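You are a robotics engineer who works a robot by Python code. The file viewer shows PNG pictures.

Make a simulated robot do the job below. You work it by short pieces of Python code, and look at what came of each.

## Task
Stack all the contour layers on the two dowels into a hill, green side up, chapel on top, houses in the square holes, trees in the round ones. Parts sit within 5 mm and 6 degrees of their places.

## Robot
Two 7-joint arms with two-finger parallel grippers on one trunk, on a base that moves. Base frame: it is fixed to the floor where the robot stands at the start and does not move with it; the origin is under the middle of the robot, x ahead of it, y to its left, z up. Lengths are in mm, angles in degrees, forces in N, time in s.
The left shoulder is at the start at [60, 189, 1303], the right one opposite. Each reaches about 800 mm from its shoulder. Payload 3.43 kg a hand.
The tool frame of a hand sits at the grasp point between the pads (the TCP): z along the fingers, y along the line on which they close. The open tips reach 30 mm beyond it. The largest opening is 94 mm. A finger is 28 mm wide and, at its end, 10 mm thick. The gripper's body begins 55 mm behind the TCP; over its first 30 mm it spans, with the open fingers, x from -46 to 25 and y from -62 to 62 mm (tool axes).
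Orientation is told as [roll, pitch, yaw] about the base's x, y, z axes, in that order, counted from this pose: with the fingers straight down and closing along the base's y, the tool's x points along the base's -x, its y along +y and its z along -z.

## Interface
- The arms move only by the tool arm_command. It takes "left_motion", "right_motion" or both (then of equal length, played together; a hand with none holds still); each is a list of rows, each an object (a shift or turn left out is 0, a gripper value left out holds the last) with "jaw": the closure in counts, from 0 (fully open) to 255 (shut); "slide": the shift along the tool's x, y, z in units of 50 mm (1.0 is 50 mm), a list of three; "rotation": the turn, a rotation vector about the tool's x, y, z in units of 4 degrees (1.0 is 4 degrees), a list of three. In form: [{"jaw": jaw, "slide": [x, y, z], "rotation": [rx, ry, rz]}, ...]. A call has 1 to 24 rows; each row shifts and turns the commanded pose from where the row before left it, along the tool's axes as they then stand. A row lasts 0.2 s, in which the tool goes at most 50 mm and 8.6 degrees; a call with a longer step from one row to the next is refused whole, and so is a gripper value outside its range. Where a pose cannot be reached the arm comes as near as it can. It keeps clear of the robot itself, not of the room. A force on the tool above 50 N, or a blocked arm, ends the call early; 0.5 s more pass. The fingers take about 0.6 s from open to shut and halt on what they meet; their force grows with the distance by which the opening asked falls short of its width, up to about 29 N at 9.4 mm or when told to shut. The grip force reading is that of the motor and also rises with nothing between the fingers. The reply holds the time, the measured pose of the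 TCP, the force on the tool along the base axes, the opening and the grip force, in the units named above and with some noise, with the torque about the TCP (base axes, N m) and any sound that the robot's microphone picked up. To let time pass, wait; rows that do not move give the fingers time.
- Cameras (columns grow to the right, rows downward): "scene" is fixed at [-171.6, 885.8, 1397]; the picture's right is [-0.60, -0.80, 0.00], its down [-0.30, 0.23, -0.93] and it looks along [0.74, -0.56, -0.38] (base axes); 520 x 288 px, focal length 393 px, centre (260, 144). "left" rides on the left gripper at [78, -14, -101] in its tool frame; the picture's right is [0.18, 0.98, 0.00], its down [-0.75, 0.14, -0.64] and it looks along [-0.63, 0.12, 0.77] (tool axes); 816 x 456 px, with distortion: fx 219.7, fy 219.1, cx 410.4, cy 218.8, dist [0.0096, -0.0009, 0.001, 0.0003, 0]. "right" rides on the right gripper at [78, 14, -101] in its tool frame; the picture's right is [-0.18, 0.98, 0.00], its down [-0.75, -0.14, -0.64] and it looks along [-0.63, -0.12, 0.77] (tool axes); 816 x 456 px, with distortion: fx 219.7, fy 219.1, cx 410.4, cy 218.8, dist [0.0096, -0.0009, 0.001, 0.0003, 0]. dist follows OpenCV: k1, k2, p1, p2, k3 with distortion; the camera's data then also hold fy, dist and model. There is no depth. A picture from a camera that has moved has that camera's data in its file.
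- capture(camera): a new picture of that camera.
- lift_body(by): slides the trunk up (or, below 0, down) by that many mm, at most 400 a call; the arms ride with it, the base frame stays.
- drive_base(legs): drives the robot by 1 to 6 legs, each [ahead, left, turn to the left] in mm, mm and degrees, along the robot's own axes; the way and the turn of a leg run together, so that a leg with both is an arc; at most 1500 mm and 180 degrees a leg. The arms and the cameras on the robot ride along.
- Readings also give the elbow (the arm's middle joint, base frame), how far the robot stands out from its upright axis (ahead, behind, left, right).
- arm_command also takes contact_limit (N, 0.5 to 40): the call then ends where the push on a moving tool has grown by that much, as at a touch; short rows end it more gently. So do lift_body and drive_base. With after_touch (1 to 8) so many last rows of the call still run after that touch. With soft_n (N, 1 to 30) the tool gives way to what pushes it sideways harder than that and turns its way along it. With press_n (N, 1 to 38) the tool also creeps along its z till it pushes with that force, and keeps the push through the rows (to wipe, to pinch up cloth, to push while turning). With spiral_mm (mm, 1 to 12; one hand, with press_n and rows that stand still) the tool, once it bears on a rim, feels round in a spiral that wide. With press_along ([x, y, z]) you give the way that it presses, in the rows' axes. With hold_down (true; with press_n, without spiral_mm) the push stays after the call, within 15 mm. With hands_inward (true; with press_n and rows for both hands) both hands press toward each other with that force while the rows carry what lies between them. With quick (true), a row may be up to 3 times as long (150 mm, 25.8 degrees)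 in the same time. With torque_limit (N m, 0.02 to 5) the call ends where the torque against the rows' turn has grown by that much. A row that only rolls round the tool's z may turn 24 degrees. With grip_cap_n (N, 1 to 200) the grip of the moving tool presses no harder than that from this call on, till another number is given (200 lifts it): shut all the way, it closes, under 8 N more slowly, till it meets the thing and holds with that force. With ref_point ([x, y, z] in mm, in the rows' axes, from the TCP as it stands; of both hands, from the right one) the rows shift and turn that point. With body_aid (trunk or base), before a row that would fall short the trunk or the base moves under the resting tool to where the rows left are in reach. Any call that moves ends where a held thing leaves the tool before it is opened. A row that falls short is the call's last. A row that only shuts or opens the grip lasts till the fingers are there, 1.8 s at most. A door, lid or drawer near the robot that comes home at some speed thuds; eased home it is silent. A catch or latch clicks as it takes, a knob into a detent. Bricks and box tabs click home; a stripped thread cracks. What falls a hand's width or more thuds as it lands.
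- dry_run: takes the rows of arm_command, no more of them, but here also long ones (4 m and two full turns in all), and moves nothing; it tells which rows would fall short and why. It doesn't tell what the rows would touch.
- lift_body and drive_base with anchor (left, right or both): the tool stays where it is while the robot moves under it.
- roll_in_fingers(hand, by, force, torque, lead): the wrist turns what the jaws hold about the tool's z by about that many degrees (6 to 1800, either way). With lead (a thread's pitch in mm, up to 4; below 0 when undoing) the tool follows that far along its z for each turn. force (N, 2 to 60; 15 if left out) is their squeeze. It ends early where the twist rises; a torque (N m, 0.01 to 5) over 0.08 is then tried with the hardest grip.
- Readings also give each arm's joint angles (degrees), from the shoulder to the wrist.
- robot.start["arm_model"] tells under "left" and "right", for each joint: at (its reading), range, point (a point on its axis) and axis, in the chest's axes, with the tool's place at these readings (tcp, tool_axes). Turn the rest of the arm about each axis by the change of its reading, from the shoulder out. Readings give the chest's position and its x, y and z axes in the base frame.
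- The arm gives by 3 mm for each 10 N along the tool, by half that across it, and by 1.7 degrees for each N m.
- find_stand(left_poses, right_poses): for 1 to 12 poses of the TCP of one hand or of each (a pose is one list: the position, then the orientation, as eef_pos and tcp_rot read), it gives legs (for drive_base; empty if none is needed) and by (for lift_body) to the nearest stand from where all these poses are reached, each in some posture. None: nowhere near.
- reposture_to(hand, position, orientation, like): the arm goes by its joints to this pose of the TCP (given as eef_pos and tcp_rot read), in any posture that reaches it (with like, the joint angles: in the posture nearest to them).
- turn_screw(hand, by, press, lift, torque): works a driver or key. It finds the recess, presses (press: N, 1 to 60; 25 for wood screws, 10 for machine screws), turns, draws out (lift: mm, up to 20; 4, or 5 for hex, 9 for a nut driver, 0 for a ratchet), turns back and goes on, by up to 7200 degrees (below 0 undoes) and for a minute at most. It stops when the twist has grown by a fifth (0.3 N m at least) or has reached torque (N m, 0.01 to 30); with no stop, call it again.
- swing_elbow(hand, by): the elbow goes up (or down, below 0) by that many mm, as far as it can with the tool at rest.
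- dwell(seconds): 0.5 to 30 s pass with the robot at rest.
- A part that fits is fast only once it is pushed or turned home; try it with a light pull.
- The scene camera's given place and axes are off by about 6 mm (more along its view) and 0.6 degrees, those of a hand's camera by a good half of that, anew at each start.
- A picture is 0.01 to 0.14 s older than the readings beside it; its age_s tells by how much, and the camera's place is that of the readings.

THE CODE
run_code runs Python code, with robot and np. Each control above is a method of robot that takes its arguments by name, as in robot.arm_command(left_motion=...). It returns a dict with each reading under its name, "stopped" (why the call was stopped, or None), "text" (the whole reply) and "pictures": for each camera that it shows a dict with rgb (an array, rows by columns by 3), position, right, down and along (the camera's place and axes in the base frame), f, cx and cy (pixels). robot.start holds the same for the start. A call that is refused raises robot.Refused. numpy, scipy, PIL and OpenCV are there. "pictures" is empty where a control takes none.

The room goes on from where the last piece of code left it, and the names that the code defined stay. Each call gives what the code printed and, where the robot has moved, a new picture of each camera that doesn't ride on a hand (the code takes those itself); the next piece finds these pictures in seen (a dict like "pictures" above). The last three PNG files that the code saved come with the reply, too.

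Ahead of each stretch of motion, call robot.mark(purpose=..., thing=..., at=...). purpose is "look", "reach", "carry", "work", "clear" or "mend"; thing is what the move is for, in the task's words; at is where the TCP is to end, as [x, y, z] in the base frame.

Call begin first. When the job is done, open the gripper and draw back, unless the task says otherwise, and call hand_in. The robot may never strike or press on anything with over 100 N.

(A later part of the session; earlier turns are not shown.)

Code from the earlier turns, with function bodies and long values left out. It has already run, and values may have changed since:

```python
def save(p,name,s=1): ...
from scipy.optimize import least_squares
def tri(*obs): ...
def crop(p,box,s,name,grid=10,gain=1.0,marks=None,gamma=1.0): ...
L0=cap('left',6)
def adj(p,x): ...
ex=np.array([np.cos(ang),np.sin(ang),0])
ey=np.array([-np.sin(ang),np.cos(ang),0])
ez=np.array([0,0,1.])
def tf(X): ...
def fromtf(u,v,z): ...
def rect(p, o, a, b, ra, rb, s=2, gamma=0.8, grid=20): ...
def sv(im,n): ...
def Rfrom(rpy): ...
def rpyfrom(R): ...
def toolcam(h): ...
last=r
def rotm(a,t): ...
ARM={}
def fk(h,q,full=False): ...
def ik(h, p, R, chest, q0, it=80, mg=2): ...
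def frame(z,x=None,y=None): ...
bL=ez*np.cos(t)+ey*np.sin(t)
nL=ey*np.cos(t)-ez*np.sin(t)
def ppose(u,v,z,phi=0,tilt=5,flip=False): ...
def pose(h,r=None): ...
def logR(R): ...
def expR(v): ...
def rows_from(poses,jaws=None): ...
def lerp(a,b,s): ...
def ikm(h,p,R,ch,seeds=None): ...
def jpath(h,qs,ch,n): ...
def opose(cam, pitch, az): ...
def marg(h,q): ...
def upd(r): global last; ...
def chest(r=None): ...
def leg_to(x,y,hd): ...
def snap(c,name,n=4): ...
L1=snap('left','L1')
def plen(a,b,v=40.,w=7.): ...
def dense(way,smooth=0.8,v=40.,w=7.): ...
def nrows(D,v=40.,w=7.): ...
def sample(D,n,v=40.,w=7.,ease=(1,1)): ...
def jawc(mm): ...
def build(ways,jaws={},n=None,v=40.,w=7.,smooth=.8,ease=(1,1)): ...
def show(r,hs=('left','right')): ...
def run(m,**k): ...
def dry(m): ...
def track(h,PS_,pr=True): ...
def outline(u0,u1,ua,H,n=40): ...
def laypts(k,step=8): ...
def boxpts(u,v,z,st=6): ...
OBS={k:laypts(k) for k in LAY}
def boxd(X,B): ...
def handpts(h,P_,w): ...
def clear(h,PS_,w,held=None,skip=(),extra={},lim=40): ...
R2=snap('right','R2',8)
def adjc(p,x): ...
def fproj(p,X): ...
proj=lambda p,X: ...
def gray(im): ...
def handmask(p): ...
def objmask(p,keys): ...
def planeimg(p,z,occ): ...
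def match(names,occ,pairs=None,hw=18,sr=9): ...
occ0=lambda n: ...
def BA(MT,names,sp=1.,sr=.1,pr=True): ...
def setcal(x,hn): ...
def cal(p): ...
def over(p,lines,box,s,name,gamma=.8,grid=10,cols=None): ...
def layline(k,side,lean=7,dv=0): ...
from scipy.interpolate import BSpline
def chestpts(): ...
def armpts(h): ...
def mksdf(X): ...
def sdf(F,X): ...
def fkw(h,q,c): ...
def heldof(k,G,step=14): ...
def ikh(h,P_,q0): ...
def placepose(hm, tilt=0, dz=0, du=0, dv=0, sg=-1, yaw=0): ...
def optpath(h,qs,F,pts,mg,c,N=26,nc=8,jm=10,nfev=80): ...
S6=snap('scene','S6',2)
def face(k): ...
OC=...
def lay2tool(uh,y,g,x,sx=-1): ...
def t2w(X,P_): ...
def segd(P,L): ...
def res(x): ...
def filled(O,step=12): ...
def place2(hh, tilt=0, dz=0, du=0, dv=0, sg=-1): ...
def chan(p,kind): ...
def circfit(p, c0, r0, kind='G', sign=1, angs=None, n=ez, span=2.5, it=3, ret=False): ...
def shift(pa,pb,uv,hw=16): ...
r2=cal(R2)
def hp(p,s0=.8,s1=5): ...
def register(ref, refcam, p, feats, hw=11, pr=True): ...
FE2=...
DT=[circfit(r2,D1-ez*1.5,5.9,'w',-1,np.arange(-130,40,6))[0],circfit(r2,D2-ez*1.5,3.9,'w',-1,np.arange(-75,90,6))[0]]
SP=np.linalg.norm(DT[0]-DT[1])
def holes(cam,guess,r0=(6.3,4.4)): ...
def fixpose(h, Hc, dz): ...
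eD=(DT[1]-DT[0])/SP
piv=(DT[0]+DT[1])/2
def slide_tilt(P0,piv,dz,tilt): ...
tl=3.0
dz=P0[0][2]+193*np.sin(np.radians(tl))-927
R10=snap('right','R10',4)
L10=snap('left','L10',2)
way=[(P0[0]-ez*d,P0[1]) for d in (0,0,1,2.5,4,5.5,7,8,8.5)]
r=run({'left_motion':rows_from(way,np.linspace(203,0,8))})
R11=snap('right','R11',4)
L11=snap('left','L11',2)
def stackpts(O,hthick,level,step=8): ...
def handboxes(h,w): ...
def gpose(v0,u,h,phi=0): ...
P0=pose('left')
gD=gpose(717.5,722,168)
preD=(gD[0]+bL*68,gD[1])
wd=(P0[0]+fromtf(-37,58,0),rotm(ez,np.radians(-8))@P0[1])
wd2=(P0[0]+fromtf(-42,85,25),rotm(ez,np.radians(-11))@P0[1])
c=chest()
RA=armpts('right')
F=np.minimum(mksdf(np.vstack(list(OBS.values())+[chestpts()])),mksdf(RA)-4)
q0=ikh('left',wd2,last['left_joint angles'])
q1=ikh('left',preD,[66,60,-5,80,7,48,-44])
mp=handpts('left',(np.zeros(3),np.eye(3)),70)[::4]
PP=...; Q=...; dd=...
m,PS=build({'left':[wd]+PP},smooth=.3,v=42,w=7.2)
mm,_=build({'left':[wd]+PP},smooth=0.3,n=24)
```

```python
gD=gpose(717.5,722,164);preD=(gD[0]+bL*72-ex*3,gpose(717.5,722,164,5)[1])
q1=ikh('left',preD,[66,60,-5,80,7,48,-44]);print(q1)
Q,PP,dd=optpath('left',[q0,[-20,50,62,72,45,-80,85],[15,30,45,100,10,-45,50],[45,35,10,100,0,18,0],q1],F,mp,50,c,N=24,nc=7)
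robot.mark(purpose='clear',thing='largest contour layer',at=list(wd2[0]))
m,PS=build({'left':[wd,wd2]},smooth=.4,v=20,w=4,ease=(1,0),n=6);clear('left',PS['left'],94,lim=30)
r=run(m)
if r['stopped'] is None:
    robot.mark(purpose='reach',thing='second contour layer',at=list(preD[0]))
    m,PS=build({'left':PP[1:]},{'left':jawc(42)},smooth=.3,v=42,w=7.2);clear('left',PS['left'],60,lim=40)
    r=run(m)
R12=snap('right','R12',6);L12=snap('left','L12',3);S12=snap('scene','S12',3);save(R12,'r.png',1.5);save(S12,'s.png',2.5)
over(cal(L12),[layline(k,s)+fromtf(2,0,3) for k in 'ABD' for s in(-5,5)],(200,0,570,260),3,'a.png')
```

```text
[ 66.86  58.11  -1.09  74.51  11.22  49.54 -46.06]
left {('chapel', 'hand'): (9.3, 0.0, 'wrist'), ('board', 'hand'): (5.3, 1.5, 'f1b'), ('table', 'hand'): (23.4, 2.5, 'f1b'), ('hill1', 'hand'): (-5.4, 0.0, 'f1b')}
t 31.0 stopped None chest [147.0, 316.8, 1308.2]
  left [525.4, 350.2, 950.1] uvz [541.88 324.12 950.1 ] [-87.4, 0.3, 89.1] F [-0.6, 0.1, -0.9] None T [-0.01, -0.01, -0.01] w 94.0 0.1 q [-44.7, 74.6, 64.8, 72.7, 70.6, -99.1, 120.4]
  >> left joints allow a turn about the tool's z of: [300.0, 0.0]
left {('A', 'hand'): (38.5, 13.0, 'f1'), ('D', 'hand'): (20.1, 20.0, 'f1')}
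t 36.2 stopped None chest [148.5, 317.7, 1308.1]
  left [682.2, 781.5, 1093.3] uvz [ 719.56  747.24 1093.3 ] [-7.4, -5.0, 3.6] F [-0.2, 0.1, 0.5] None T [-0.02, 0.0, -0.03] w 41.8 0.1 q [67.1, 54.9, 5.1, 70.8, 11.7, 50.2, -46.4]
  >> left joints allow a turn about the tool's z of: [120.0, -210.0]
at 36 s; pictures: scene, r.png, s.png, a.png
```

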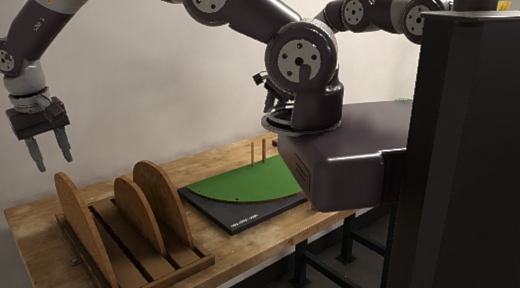

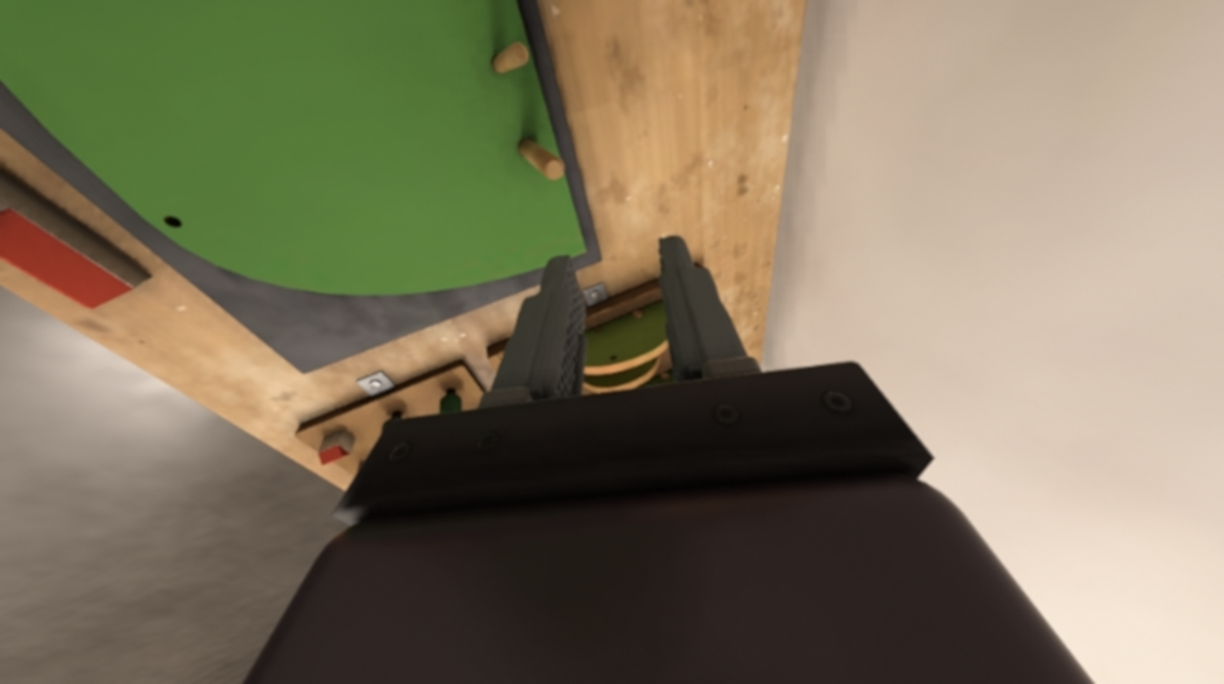

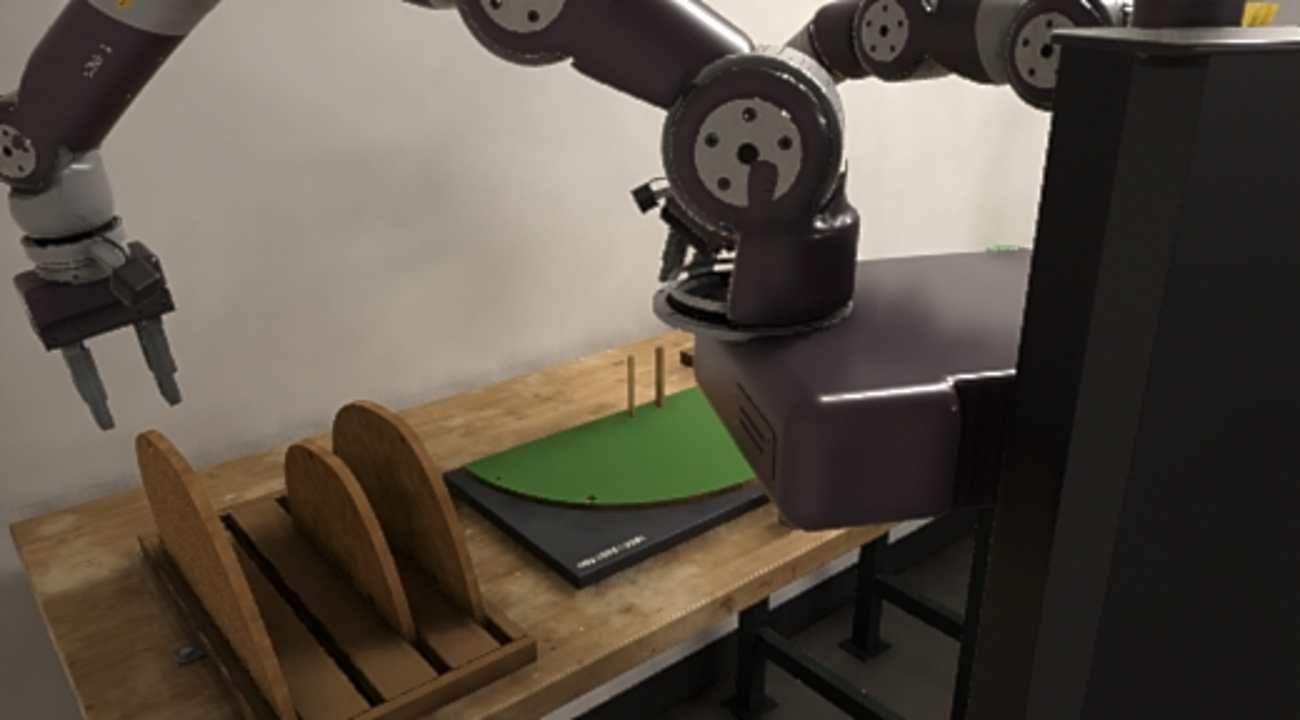

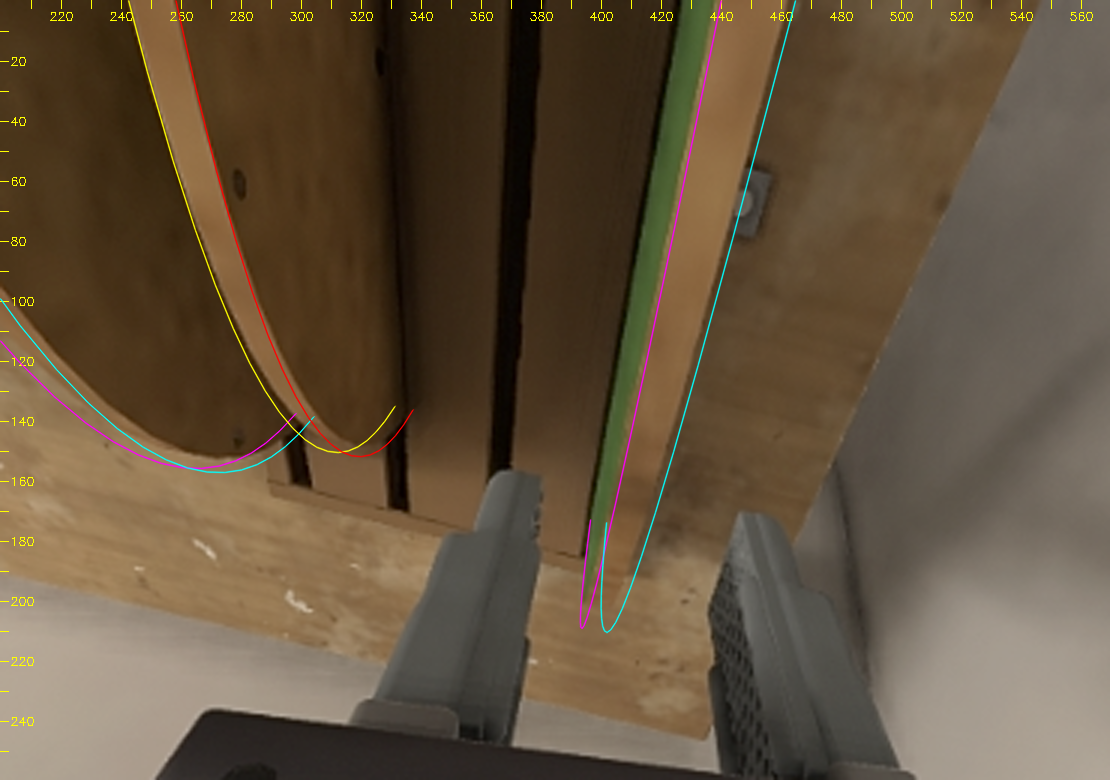

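```python
def optpath(h,qs,F,pts,mg,c,N=26,nc=8,jm=10,nfev=80,com=None,tmax=50,wt=.12):
    qs=np.array(qs,float);kn=np.r_[[0]*3,np.linspace(0,1,nc-2),[1]*3];s=np.linspace(0,1,N)
    B=BSpline.design_matrix(s,kn,3).toarray();gv=np.array([kn[i+1:i+4].mean() for i in range(nc)])
    C0=np.array([np.interp(gv,np.linspace(0,1,len(qs)),qs[:,j]) for j in range(7)]).T;rg=ARM[h]['rg']
    lo=rg[:,0]+jm;hi=rg[:,1]-jm;hi[5]=rg[5,1]-4;lo[0]=min(-46,qs[-1][0],qs[0][0])-.5
    def full(x): return B@np.vstack([qs[0],x.reshape(-1,7),qs[-1]])
    def geo(Q):
        Ps=[fkw(h,q,c) for q in Q];p=np.array([a[0] for a in Ps]);R=np.array([a[1] for a in Ps])
        return p,R,sdf(F,np.einsum('nij,kj->nki',R,pts)+p[:,None])
    C0[1:-1]=np.clip(C0[1:-1],lo+.1,hi-.1)
    p,R,d=geo(full(C0[1:-1].ravel()))
    M=np.minimum(mg,np.minimum(d[0].min()+s*mg*4,d[-1].min()+(1-s)*mg*3))
    tq=lambda R:-com[2]*R[:,2,0]+com[0]*R[:,2,2]
    def res(x):
        Q=full(x);p,R,d=geo(Q)
        r=[np.diff(p,axis=0).ravel()/25,np.diff(R,axis=0).ravel()*7,np.diff(Q,axis=0).ravel()/15,np.diff(p,2,axis=0).ravel()/6,np.diff(R,2,axis=0).ravel()*20]
        r.append((np.maximum(0,M[:,None]-d)**4).sum(1)**.25*.3)
        r.append(Q[:,4]*np.exp(-(Q[:,5]/25)**2)*.2)
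        if com is not None:r.append(np.maximum(0,abs(tq(R))-tmax)*wt)
        return np.concatenate(r)
    so=least_squares(res,C0[1:-1].ravel(),x_scale=10,max_nfev=nfev,bounds=(np.tile(lo,nc-2),np.tile(hi,nc-2)),jac=lambda x:np.array([(res(x+e*.1)-r0)/.1 for r0 in [res(x)] for e in np.eye(len(x))]).T)
    Q=full(so.x);p,R,d=geo(Q)
    if com is not None:print('twist lever',tq(R).round(0))
    return Q,[(a,b) for a,b in zip(p,R)],d.min(1)
OD=np.array([(519,-13),(519,0),(520,40),(524,80),(531,115),(542,145),(556,168),(574,186),(595,198),(620,203),(650,202),(680,197),(700,193),(722,186),(745,176),(770,162),(800,137),(825,105),(843,70),(853,35),(857,0),(857,-13),(519,-13)],float)
gD=gpose(716.8,722,164);gDuh=(722,164);x0=np.zeros(5)
HD=np.vstack([lay2tool(filled(OD,14),y,gDuh,x0) for y in(-5,5)]);hD=lay2tool([(604,12),(652,12)],0,gDuh,x0);comD=lay2tool(filled(OD,5).mean(0),0,gDuh,x0)[0]-[0,0,4];print(comD)
hov=place2(hD,0,16,-2,2);print(tf(hov[0]))
c=chest();RA=armpts('right')
F=np.minimum(mksdf(np.vstack([v for k,v in OBS.items() if k!='D']+[chestpts()])),mksdf(RA)-4)
up=(gD[0]+bL*40,gD[1]);q0=ikh('left',up,last['left_joint angles']);q1=ikh('left',hov,[-40,62,68,64,75,-93,102]);print(q0,q1)
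mp=np.vstack([HD,handpts('left',(np.zeros(3),np.eye(3)),14)[::6]])
Q,PP,dd=optpath('left',[q0,[63,40,-8,108,5,36,-42],[57,20,-12,128,3,25,-40],[42,5,-8,132,-2,14,-12],[20,0,12,130,6,-16,22],[0,12,38,118,30,-58,45],[-20,34,56,94,58,-85,65],q1],F,mp,32,c,N=32,nc=10,com=comD)
print(np.c_[Q,[tf(a[0])[0] for a in PP],dd].round(0))
mm,PS=build({'left':[gD]+PP},smooth=0.2,n=24);dry(mm)
clear('left',PP,14,HD,skip=['D'],extra={'rarm':RA,'chest':chestpts()},lim=50)
```

```text
[44.28  0.   80.59]
[[624.1 248.4 973. ]]
[ 64.99  61.98   3.36  66.12   6.9   53.   -41.49] [-32.4   65.68  64.43  59.71  60.62 -94.78  98.5 ]
twist lever [-44. -42. -39. -35. -31. -27. -22. -16. -11.  -5.   1.   7.  13.  19.  23.  27.  30.  31.  31.  31.  30.  29.  29.  29.  29.  30.  29.  27.  23.
  16.   9.   0.]
[[  65.   62.    3.   66.    7.   53.  -41.  722.  742. 1061.   25.]
 [  64.   57.    1.   75.    6.   49.  -41.  721.  731. 1089.   46.]
 [  63.   52.   -1.   83.    5.   45.  -40.  719.  721. 1115.   65.]
 [  61.   47.   -3.   91.    5.   41.  -39.  717.  709. 1142.   84.]
 [  60.   42.   -6.   97.    4.   37.  -38.  715.  697. 1168.   80.]
 [  58.   38.   -7.  104.    3.   34.  -37.  713.  684. 1194.   77.]
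 [  57.   33.   -9.  109.    3.   30.  -37.  711.  671. 1218.   75.]
 [  56.   28.  -10.  114.    3.   27.  -36.  708.  657. 1241.   76.]
 [  54.   24.  -11.  118.    3.   24.  -34.  707.  641. 1262.   75.]
 [  52.   20.  -11.  121.    3.   22.  -32.  707.  624. 1282.   69.]
 [  49.   16.  -10.  123.    2.   19.  -28.  709.  605. 1299.   60.]
 [  46.   13.  -10.  125.    1.   17.  -23.  712.  583. 1313.   54.]
 [  43.   10.   -8.  127.    0.   14.  -17.  716.  560. 1322.   46.]
 [  39.    7.   -6.  128.   -0.   10.  -10.  721.  534. 1327.   31.]
 [  36.    5.   -3.  128.   -0.    6.   -4.  725.  508. 1325.   39.]
 [  32.    4.    1.  129.    1.    0.    3.  729.  480. 1318.   84.]
 [  28.    4.    5.  129.    3.   -6.    9.  733.  453. 1306.   92.]
 [  24.    4.   10.  129.    5.  -13.   16.  736.  425. 1291.   88.]
 [  20.    4.   15.  127.    9.  -21.   22.  739.  399. 1274.   86.]
 [  15.    6.   21.  126.   13.  -29.   27.  741.  375. 1256.   82.]
 [  11.    8.   26.  123.   18.  -37.   33.  742.  354. 1237.   55.]
 [   6.   11.   31.  120.   23.  -46.   38.  741.  337. 1216.   38.]
 [   2.   14.   36.  117.   29.  -53.   42.  737.  325. 1194.   33.]
 [  -3.   18.   41.  113.   35.  -61.   47.  732.  317. 1171.   37.]
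 [  -7.   23.   45.  108.   41.  -67.   52.  724.  311. 1148.   42.]
 [ -11.   28.   49.  102.   47.  -73.   56.  714.  307. 1126.   37.]
 [ -14.   33.   53.   96.   52.  -78.   62.  702.  303. 1103.   31.]
 [ -18.   39.   56.   90.   56.  -83.   68.  690.  297. 1079.   24.]
 [ -21.   45.   58.   83.   59.  -87.   76.  677.  288. 1055.   19.]
 [ -24.   52.   61.   76.   60.  -91.   83.  662.  277. 1029.   20.]
 [ -28.   59.   63.   68.   61.  -93.   91.  645.  264. 1002.   21.]
 [ -32.   66.   64.   60.   61.  -95.   98.  624.  248.  973.   13.]]
24 rows: every row is in reach
left {('table', 'held'): (45.4, 0.0), ('racks', 'held'): (24.3, 0.0), ('A', 'held'): (29.8, 13.5), ('rarm', 'held'): (24.2, 28.0), ('chapel', 'hand'): (44.5, 31.0, 'wrist2'), ('dowels', 'held'): (14.0, 31.0)}
at 36 s; pictures: scene
```

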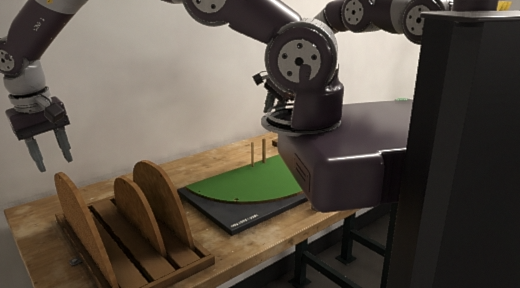

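```python
robot.mark(purpose='reach',thing='second contour layer',at=list(gD[0]))
m,PS=build({'left':[gD]},v=28)
m['left_motion']+=[dict(jaw=255)]
r=run(m);GD=pose('left');print('planned',tf(gD[0]))
if r['stopped'] is None and 11<r['left_grip_width']<16:
    L13=snap('left','L13',1)
    robot.mark(purpose='carry',thing='second contour layer',at=list(hov[0]))
    m,PS=build({'left':PP[:26]},smooth=.3,v=42,w=7.2);print(len(m['left_motion']))
    r=run(m);print(tf(PP[25][0]),rpyfrom(PP[25][1]))
L14=snap('left','L14',2);S14=snap('scene','S14',4);R14=snap('right','R14',4)
gDuh=(tf(GD[0])[0,0],(GD[0]-fromtf(0,717,859))@bL);P_=pose('left');print(gDuh)
over(cal(S14),[t2w(lay2tool(OD,y,gDuh,x0),P_) for y in(-5,5)],(100,40,300,170),6,'a.png')
over(cal(R14),[t2w(lay2tool(OD,y,gDuh,x0),P_) for y in(-5,)],(0,0,600,200),2.5,'b.png')
sv(np.hstack([L13['rgb'][:260,330:560],L14['rgb'][:260,330:560]]),'c.png')
```

```text
t 38.3 stopped None chest [148.7, 317.9, 1308.1]
  left [685.6, 770.9, 1022.4] uvz [ 722.44  736.49 1022.4 ] [-6.4, -0.2, 2.6] F [1.1, 2.0, 0.8] None T [0.12, 0.0, 0.04] w 14.1 29.1 q [64.5, 64.7, 6.1, 64.5, 7.0, 48.5, -41.5]
  >> left joints allow a turn about the tool's z of: [130.0, -210.0]
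planned [[ 722.    736.79 1021.78]]
22
t 43.8 stopped None chest [148.0, 316.5, 1311.5]
  left [701.1, 341.5, 1127.6] uvz [ 716.95  306.84 1127.6 ] [-71.1, -30.9, 91.0] F [-0.2, -0.2, -1.5] None T [-0.02, 0.11, 0.0] w 14.1 29.4 q [-10.0, 11.9, 72.9, 85.2, 48.7, -67.2, 49.9]
  >> left joints allow a turn about the tool's z of: [230.0, -130.0]
[[ 713.74  307.22 1125.65]] [-71.07 -31.31  91.17]
(np.float64(722.4397752967255), np.float64(164.5570613006903))
at 44 s; pictures: scene, a.png, b.png, c.png
```

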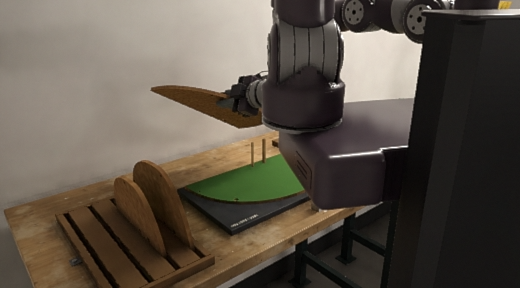

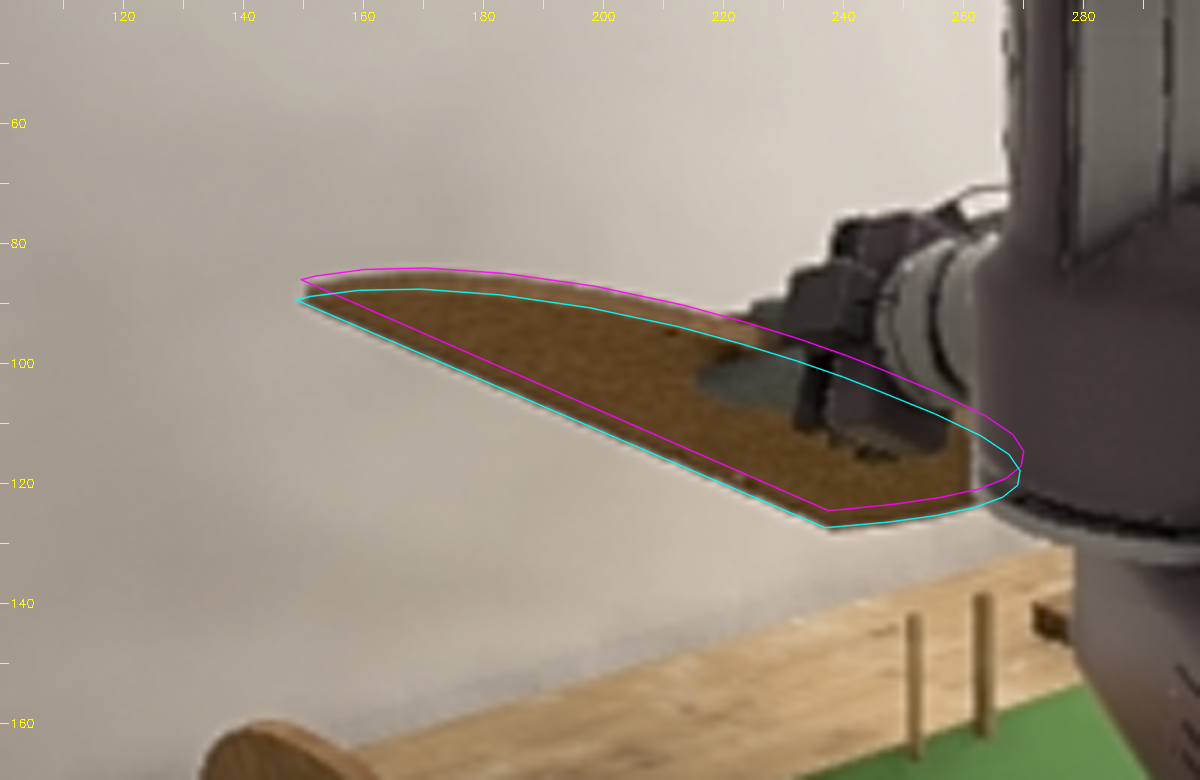

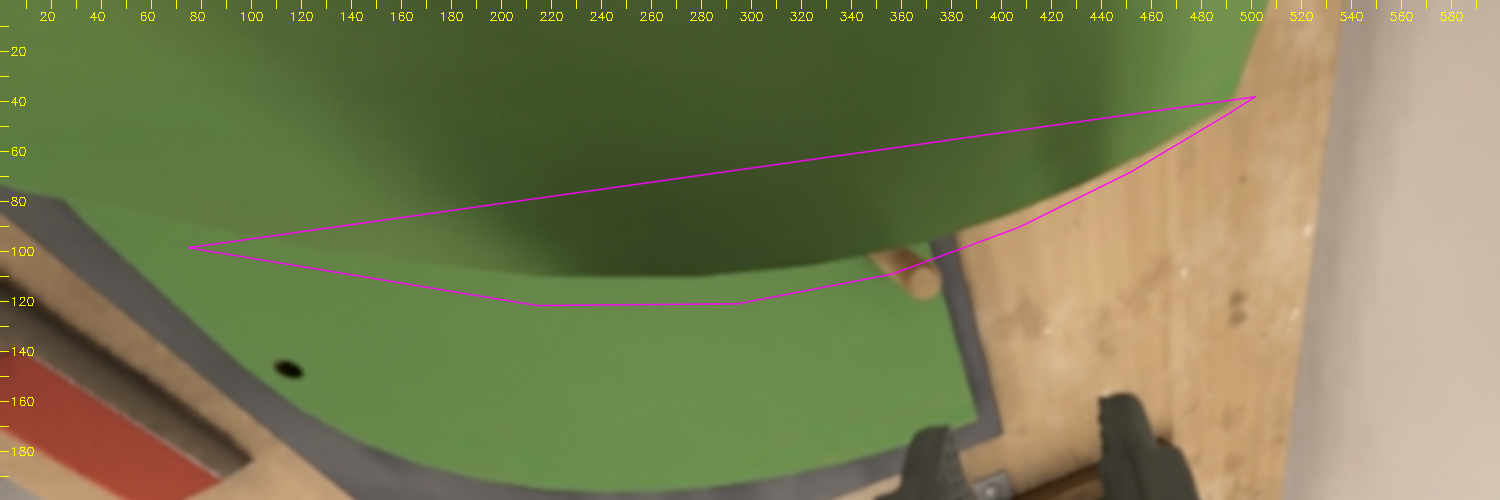

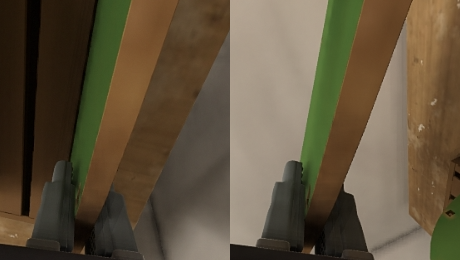

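```python
m,PS=build({'left':PP[26:]},smooth=.3,v=32,w=6)
clear('left',PS['left'],14,HD,skip=['D'],extra={'rarm':armpts('right')},lim=40)
r=run(m)
def look_holes(hh,h='left',n=6):
    p=snap(OBSH,'tmp',n);cam=register(REF,REFC,p,FE);return holes(cam,t2w(hh,pose(h))+ez*3),p
OBSH='right';REF=R2;REFC=r2;FE=FE2
Hc,p=look_holes(hD);crop(p,(310,5,420,135),7,'a.png',grid=5,gamma=.6)
hD=(Hc-ez*5-pose('left')[0])@pose('left')[1];print(hD)
tg=fixpose('left',Hc,4)
if np.linalg.norm(tg[0]-pose('left')[0])<25:
    m,PS=build({'left':[tg]},n=3);m['left_motion']+=[{}];r=run(m)
    Hc,p=look_holes(hD);crop(p,(310,5,420,135),7,'b.png',grid=5,gamma=.6)
```

```text
left {('rarm', 'held'): (23.9, 4.0), ('dowels', 'held'): (14.0, 9.0)}
t 46.6 stopped None chest [147.7, 316.0, 1311.5]
  left [608.8, 279.6, 972.9] uvz [621.73 249.53 972.9 ] [-89.8, -0.1, 93.3] F [0.3, 1.1, -2.0] None T [0.05, 0.09, 0.0] w 14.1 29.2 q [-32.7, 60.0, 79.9, 43.9, 61.1, -91.7, 93.2]
  >> left joints allow a turn about the tool's z of: [280.0, -80.0]
reg 19 [0.18 0.63 0.3  0.04 0.01 0.02] rms px 0.142
holes top z 975.4 r [np.float64(6.36), np.float64(4.38)] fit [np.float64(0.42), np.float64(0.14)] offset thick [-3.46 -0.51] thin [-3.19 -0.52]
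[[123.64   1.77 151.63]
 [ 75.66   1.85 152.83]]
yaw fix 0.31554775230700505 shift [ 3.33  0.52 -9.39]
t 47.4 stopped None chest [147.9, 316.0, 1311.5]
  left [611.7, 278.2, 962.6] uvz [624.56 247.99 962.6 ] [-89.8, -0.1, 93.3] F [-0.1, 1.1, -0.7] None T [0.1, 0.1, 0.01] w 14.1 28.8 q [-32.0, 63.2, 78.3, 41.9, 60.5, -91.6, 92.9]
  >> left joints allow a turn about the tool's z of: [280.0, -80.0]
reg 20 [ 0.37  0.56  0.47  0.05 -0.    0.02] rms px 0.088
holes top z 966.0 r [np.float64(6.21), np.float64(4.36)] fit [np.float64(0.23), np.float64(0.14)] offset thick [ 0.15 -0.26] thin [ 0.3  -0.27]
at 47 s; pictures: scene, a.png, b.png
```

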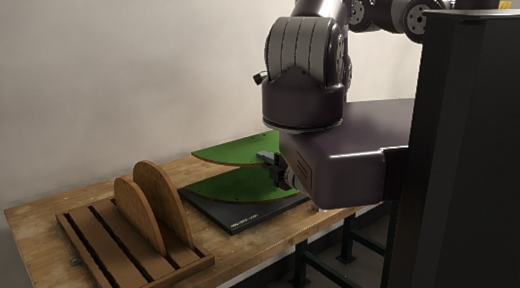

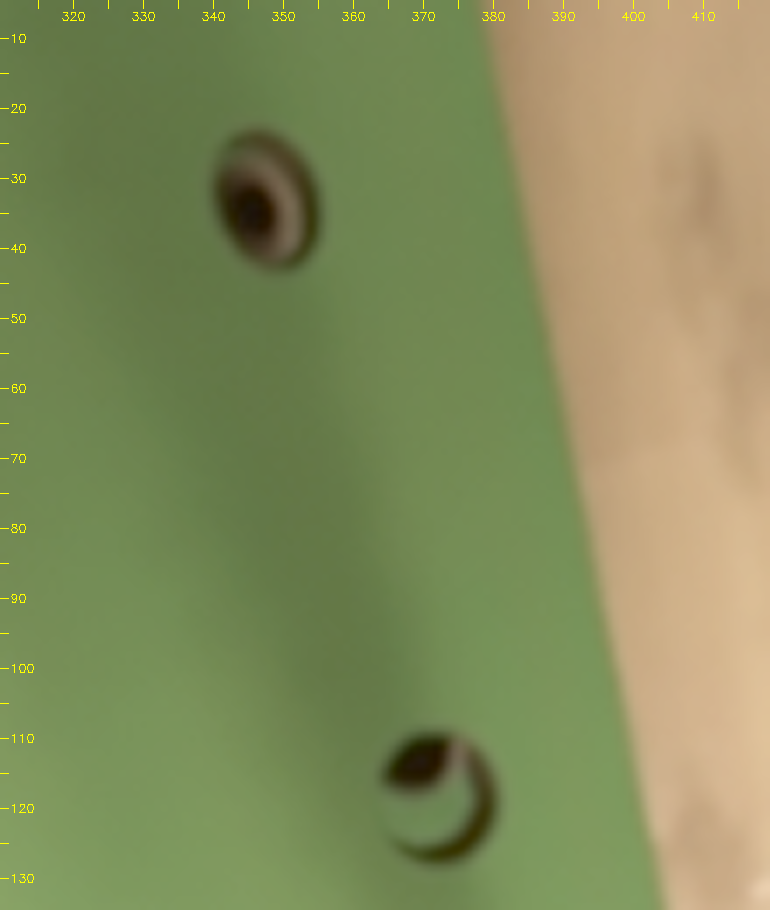

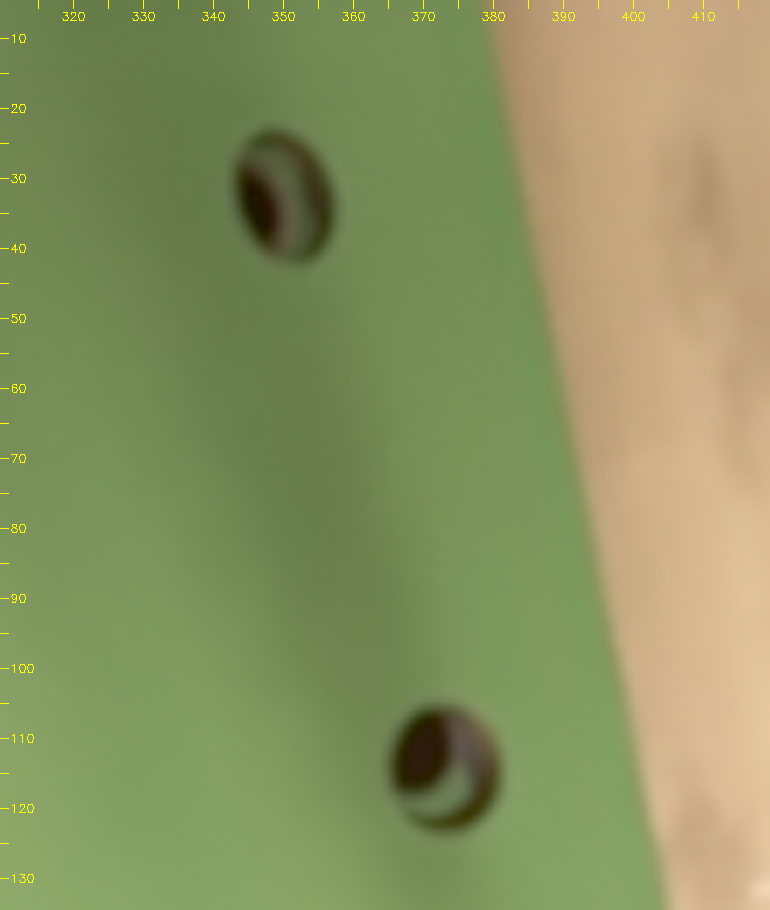

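```python
def tipsout(p,cam):
    uv=proj(cam,np.array(DT)+ez*1.5);return [p['rgb'][int(round(v))-1:int(round(v))+2,int(round(u))-1:int(round(u))+2].reshape(-1,3).mean(0).round(0) for u,v in uv]
def thread(h,Hc,zend,bias=(-.35,0),lim=4,step=4.5):
    tg=fixpose(h,Hc,3);tg=(tg[0]+fromtf(*bias,0),tg[1]);P0=pose(h)
    n=int(np.ceil((tg[0][2]-zend)/step));way=[P0,tg]+[(tg[0]-ez*d,tg[1]) for d in np.linspace(0,tg[0][2]-zend,n+1)[1:]]
    r=run({h+'_motion':rows_from(way)},contact_limit=lim)
    p=snap(OBSH,'tmp',2);t=tipsout(p,REFC);print('tips',t)
    return r,p,all(c[0]>100 and c[0]>c[1]+12 for c in t)
r,p,ok=thread('left',Hc,936)
crop(p,(310,5,420,135),6,'a.png',grid=5,gamma=.6)
if ok and abs(pose('left')[0][2]-936)<6:
    P0=pose('left');dz=P0[0][2]-936;way=[(P0[0]-ez*d*dz,P0[1]) for d in np.linspace(0,1,9)]
    r=run({'left_motion':rows_from(way,np.linspace(203,0,8))})
R15=snap('right','R15',2);L15=snap('left','L15',2);save(R15,'r.png',1.2);save(L15,'l.png',1.2)
```

```text
yaw fix 0.17468890618001381 shift [-0.22  0.27 -0.96]
t 49.2 stopped None chest [147.6, 316.2, 1311.5]
  left [610.6, 278.4, 936.3] uvz [623.47 248.24 936.3 ] [-89.8, -0.1, 93.4] F [-1.3, 0.0, -1.7] None T [0.06, 0.15, 0.0] w 14.1 28.8 q [-32.1, 71.8, 74.2, 36.7, 60.6, -91.3, 92.3]
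  >> left joints allow a turn about the tool's z of: [270.0, -50.0]
tips [array([175., 133.,  86.]), array([134.,  99.,  61.])]
t 52.6 stopped None chest [147.7, 316.1, 1311.5]
  left [611.3, 278.9, 936.2] uvz [624.19 248.71 936.2 ] [-90.0, 0.1, 93.4] F [0.5, 0.8, -0.6] [-0.14, 0.02, -1.42] T [0.06, 0.05, -0.01] w 94.1 0.1 q [-32.3, 72.0, 74.0, 36.6, 60.8, -91.4, 92.4]
  >> left joints allow a turn about the tool's z of: [270.0, -50.0]
at 53 s; pictures: scene, a.png, r.png, l.png
```

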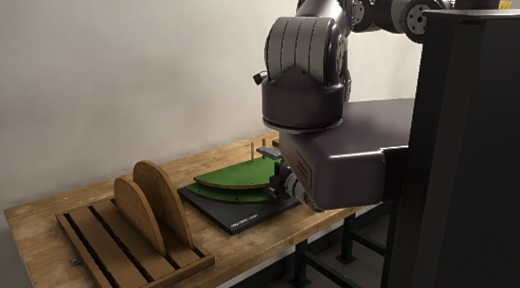

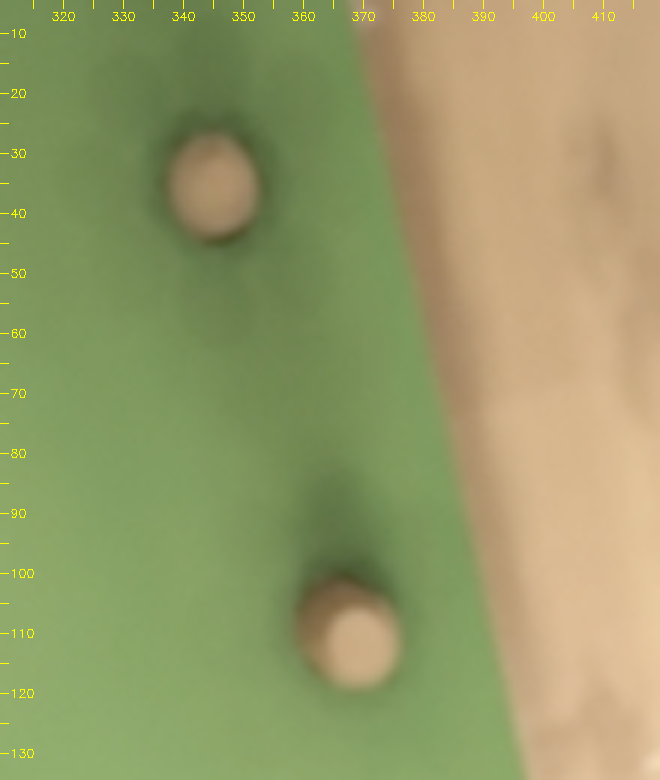

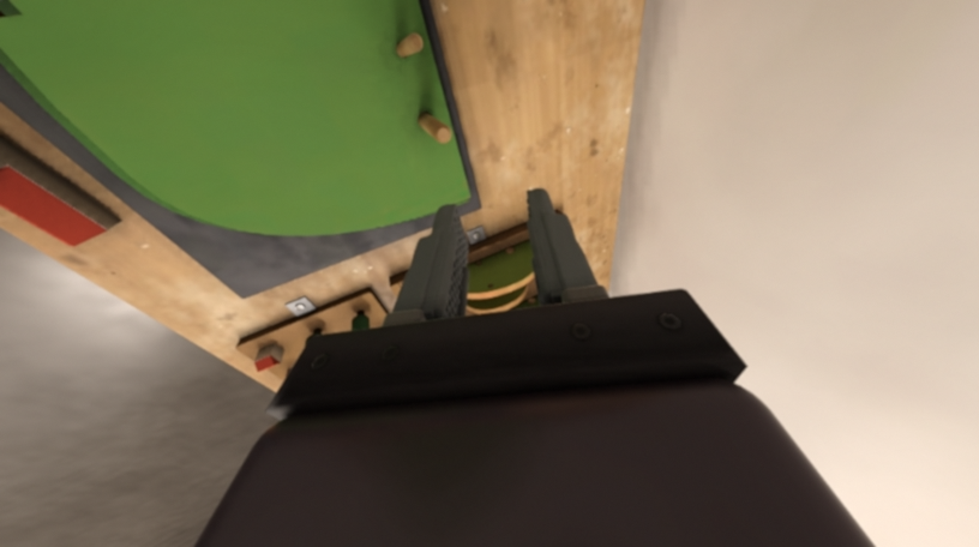

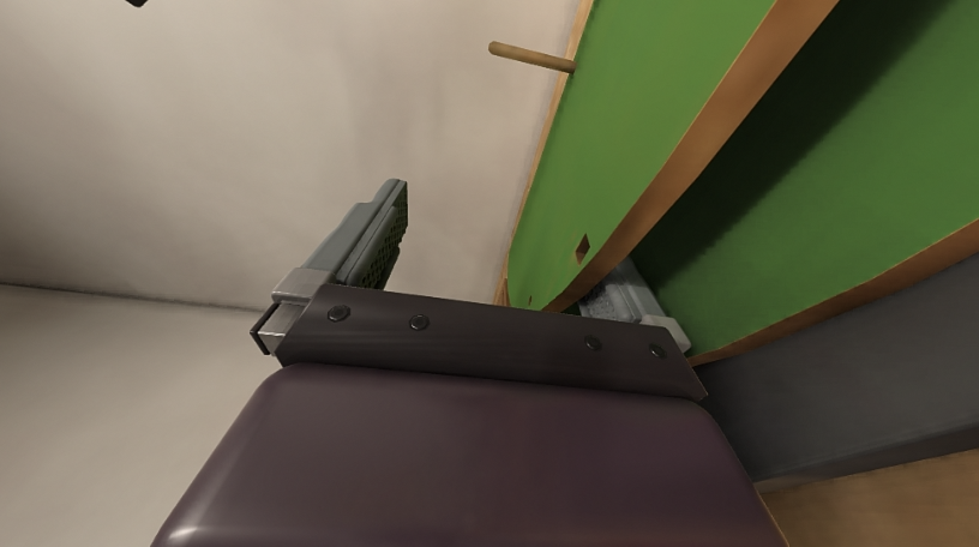

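```python
sv(np.vstack([rect(cal(L1),face('A'),ex,bL,(500,880),(200,-20),2.5),rect(cal(S14),face('A')+ey*10,ex,bL,(500,880),(200,-20),2.5)]),'a.png')
sv(np.vstack([rect(cal(L1),face('B'),ex,bL,(500,880),(180,-20),2.5),rect(cal(S14),face('B')+ey*10,ex,bL,(500,880),(180,-20),2.5)]),'b.png')
sv(np.vstack([rect(cal(L12),face('B')+ey*10,ex,bL,(500,880),(180,-20),2.5),rect(cal(L0),face('B'),ex,bL,(500,880),(180,-20),2.5)]),'c.png')
```

```text
at 53 s; pictures: a.png, b.png, c.png
```

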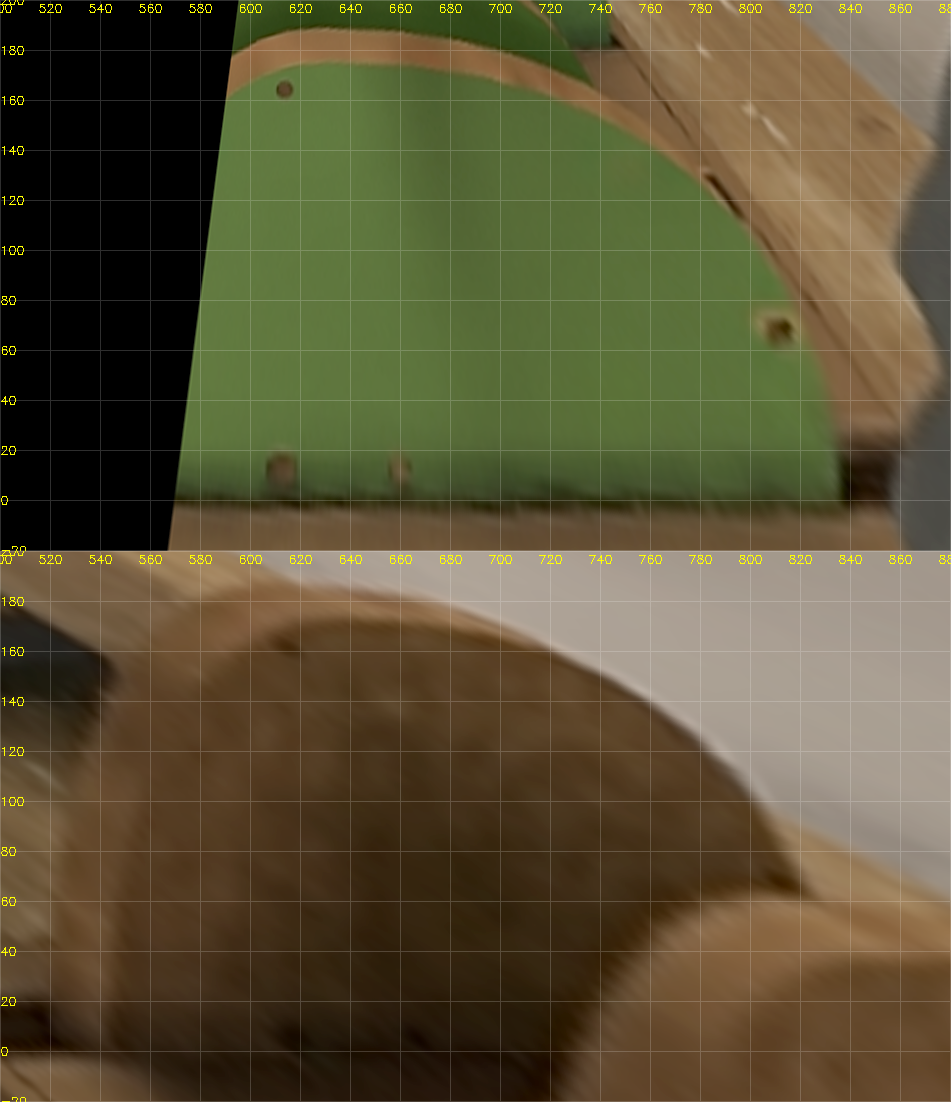

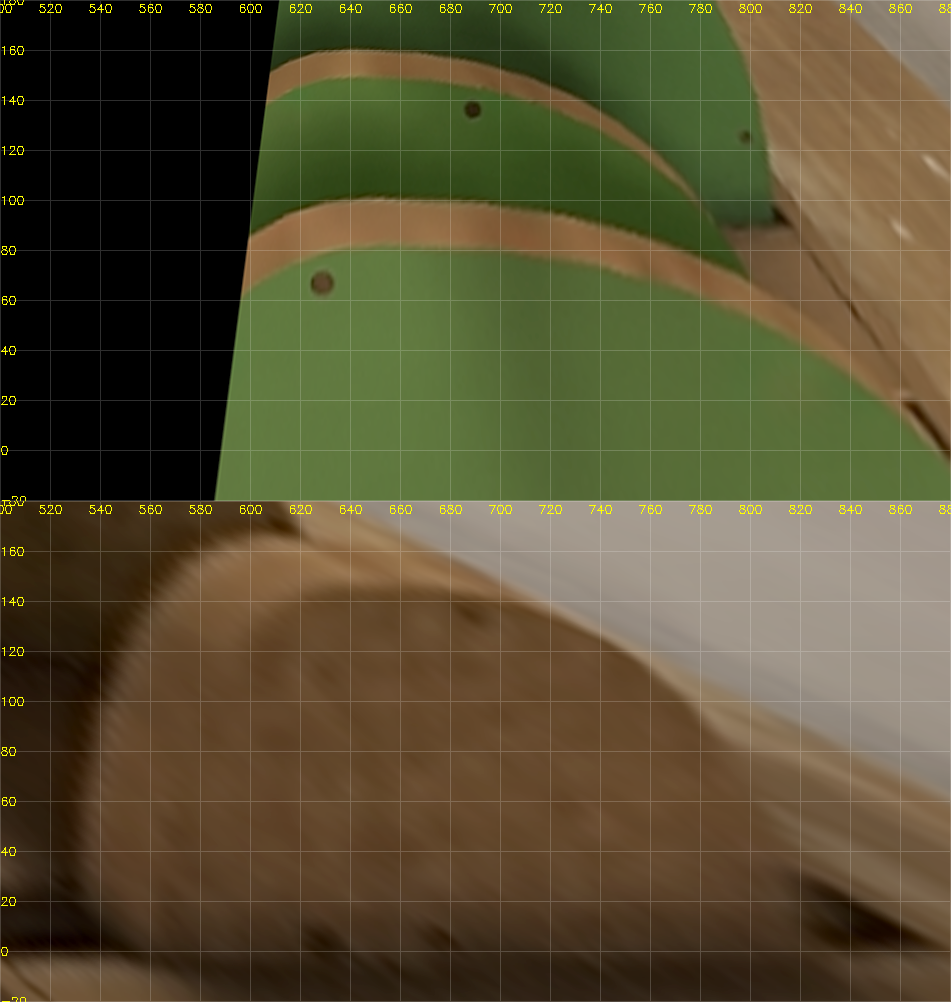

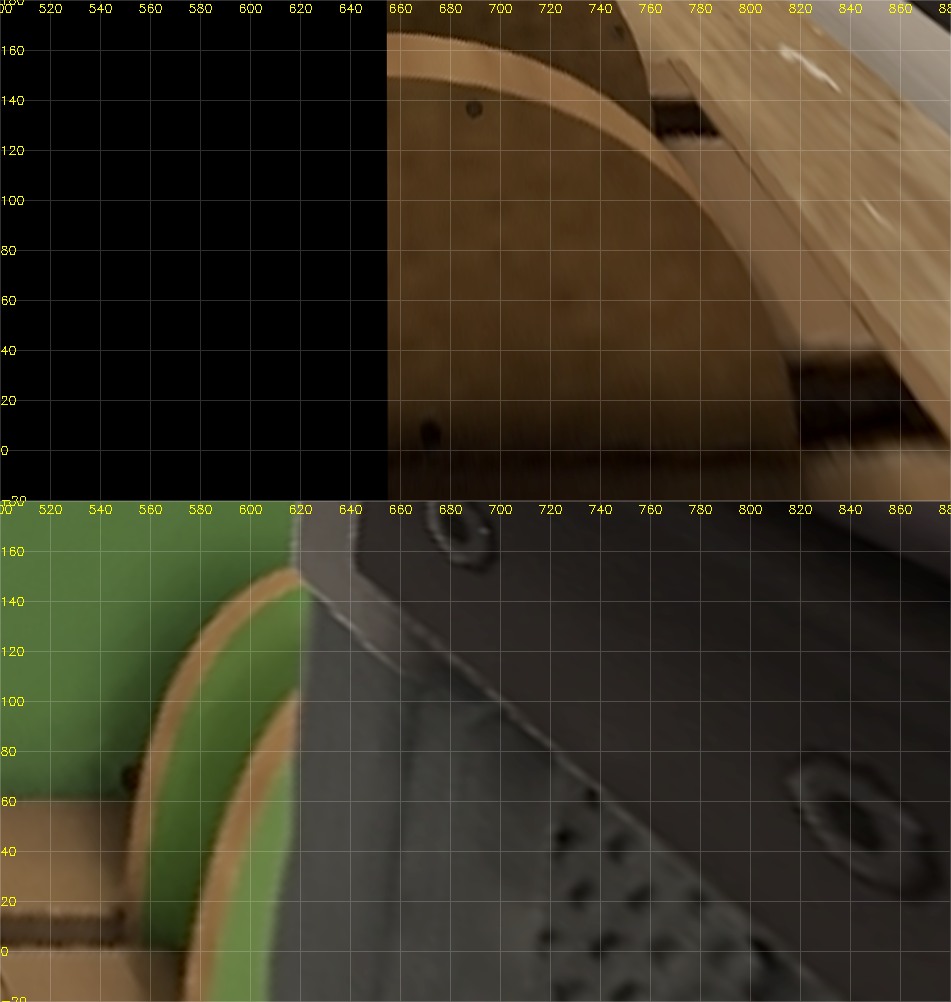

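```python
OA=np.array([(538,-13),(538,0),(541,50),(549,95),(562,128),(577,149),(592,162),(610,172),(630,175),(660,174),(690,170),(720,162),(750,149),(780,128),(800,107),(815,84),(827,55),(834,25),(837,0),(837,-13),(538,-13)],float)
OB=np.array([(557,-13),(557,0),(560,40),(567,80),(578,108),(592,128),(608,140),(625,147),(645,149),(680,146),(710,139),(740,127),(760,114),(780,96),(795,75),(808,48),(816,22),(819,0),(819,-13),(557,-13)],float)
OBS['hill2']=stackpts(OD,(604,12),2);del OBS['D']
def world(skip=(),other='right'):
    return np.minimum(mksdf(np.vstack([v for k,v in OBS.items() if k not in skip]+[chestpts()])),mksdf(armpts(other))-4)
P0=pose('left');gA=gpose(537.3,717,143);preA=(gA[0]+bL*70,gA[1])
wd=(P0[0]+fromtf(-53,28,0),rotm(ez,np.radians(-3))@P0[1]);wd2=(P0[0]+fromtf(-60,48,22),rotm(ez,np.radians(-4))@P0[1])
c=chest();F=world()
q0=ikh('left',wd2,last['left_joint angles']);q1=ikh('left',preA,[50,50,5,90,7,40,-30]);print(q0,q1)
mp=handpts('left',(np.zeros(3),np.eye(3)),70)[::5]
Q,PP,dd=optpath('left',[q0,[-20,55,62,70,45,-80,85],[10,35,50,95,10,-45,50],[33,35,20,105,0,5,10],q1],F,mp,45,c,N=22,nc=7)
print(np.c_[Q,[tf(a[0])[0] for a in PP],dd].round(0))
mm,_=build({'left':[wd]+PP},smooth=0.3,n=24);dry(mm)
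m,PS=build({'left':[wd,wd2]},smooth=.4,v=20,w=4,ease=(1,0),n=6);clear('left',PS['left'],94,lim=30)
clear('left',PP,60,lim=40)
```

```text
[-40.12  65.49  81.49  51.24  65.69 -97.65 106.62] [ 46.51  46.59   7.97  93.56  11.59  34.73 -28.34]
[[ -40.   65.   81.   51.   66.  -98.  107.  564.  297.  958.   43.]
 [ -33.   59.   82.   59.   57.  -96.  102.  579.  305.  966.   47.]
 [ -26.   53.   82.   67.   49.  -94.   97.  593.  314.  974.   45.]
 [ -19.   46.   81.   74.   41.  -92.   91.  607.  323.  982.   50.]
 [ -12.   41.   79.   82.   33.  -88.   84.  619.  334.  991.   52.]
 [  -5.   35.   76.   88.   26.  -83.   77.  632.  345. 1001.   50.]
 [   1.   30.   73.   94.   21.  -77.   70.  644.  357. 1011.   58.]
 [   7.   26.   69.   99.   16.  -70.   63.  655.  370. 1022.   71.]
 [  12.   23.   64.  103.   12.  -62.   57.  666.  384. 1032.   84.]
 [  17.   21.   59.  106.    8.  -53.   51.  676.  399. 1043.   94.]
 [  21.   19.   55.  108.    5.  -44.   45.  685.  415. 1054.   91.]
 [  24.   18.   50.  108.    3.  -34.   39.  693.  431. 1064.   77.]
 [  27.   18.   45.  108.    2.  -25.   34.  700.  447. 1075.   61.]
 [  30.   18.   40.  108.    0.  -16.   28.  707.  463. 1085.   51.]
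 [  32.   20.   35.  106.   -0.   -7.   23.  714.  479. 1094.   48.]
 [  34.   22.   31.  105.   -0.    1.   17.  719.  495. 1101.   47.]
 [  36.   25.   26.  103.    0.    9.   10.  722.  510. 1106.   45.]
 [  38.   28.   22.  101.    2.   15.    3.  724.  525. 1108.   46.]
 [  40.   32.   18.   99.    4.   21.   -4.  725.  537. 1105.   45.]
 [  42.   36.   14.   97.    6.   26.  -12.  724.  548. 1098.   41.]
 [  44.   41.   11.   95.    9.   31.  -20.  722.  557. 1086.   35.]
 [  47.   47.    8.   94.   12.   35.  -28.  717.  563. 1070.   29.]]
24 rows: every row is in reach
left {('chapel', 'hand'): (26.6, 0.0, 'wrist2'), ('board', 'hand'): (14.2, 3.0, 'car'), ('hill1', 'hand'): (3.2, 0.0, 'car'), ('hill2', 'hand'): (-5.8, 1.5, 'f1b')}
left {('A', 'hand'): (25.6, 21.0, 'f1'), ('B', 'hand'): (33.7, 21.0, 'f1')}
at 53 s; pictures: scene
```

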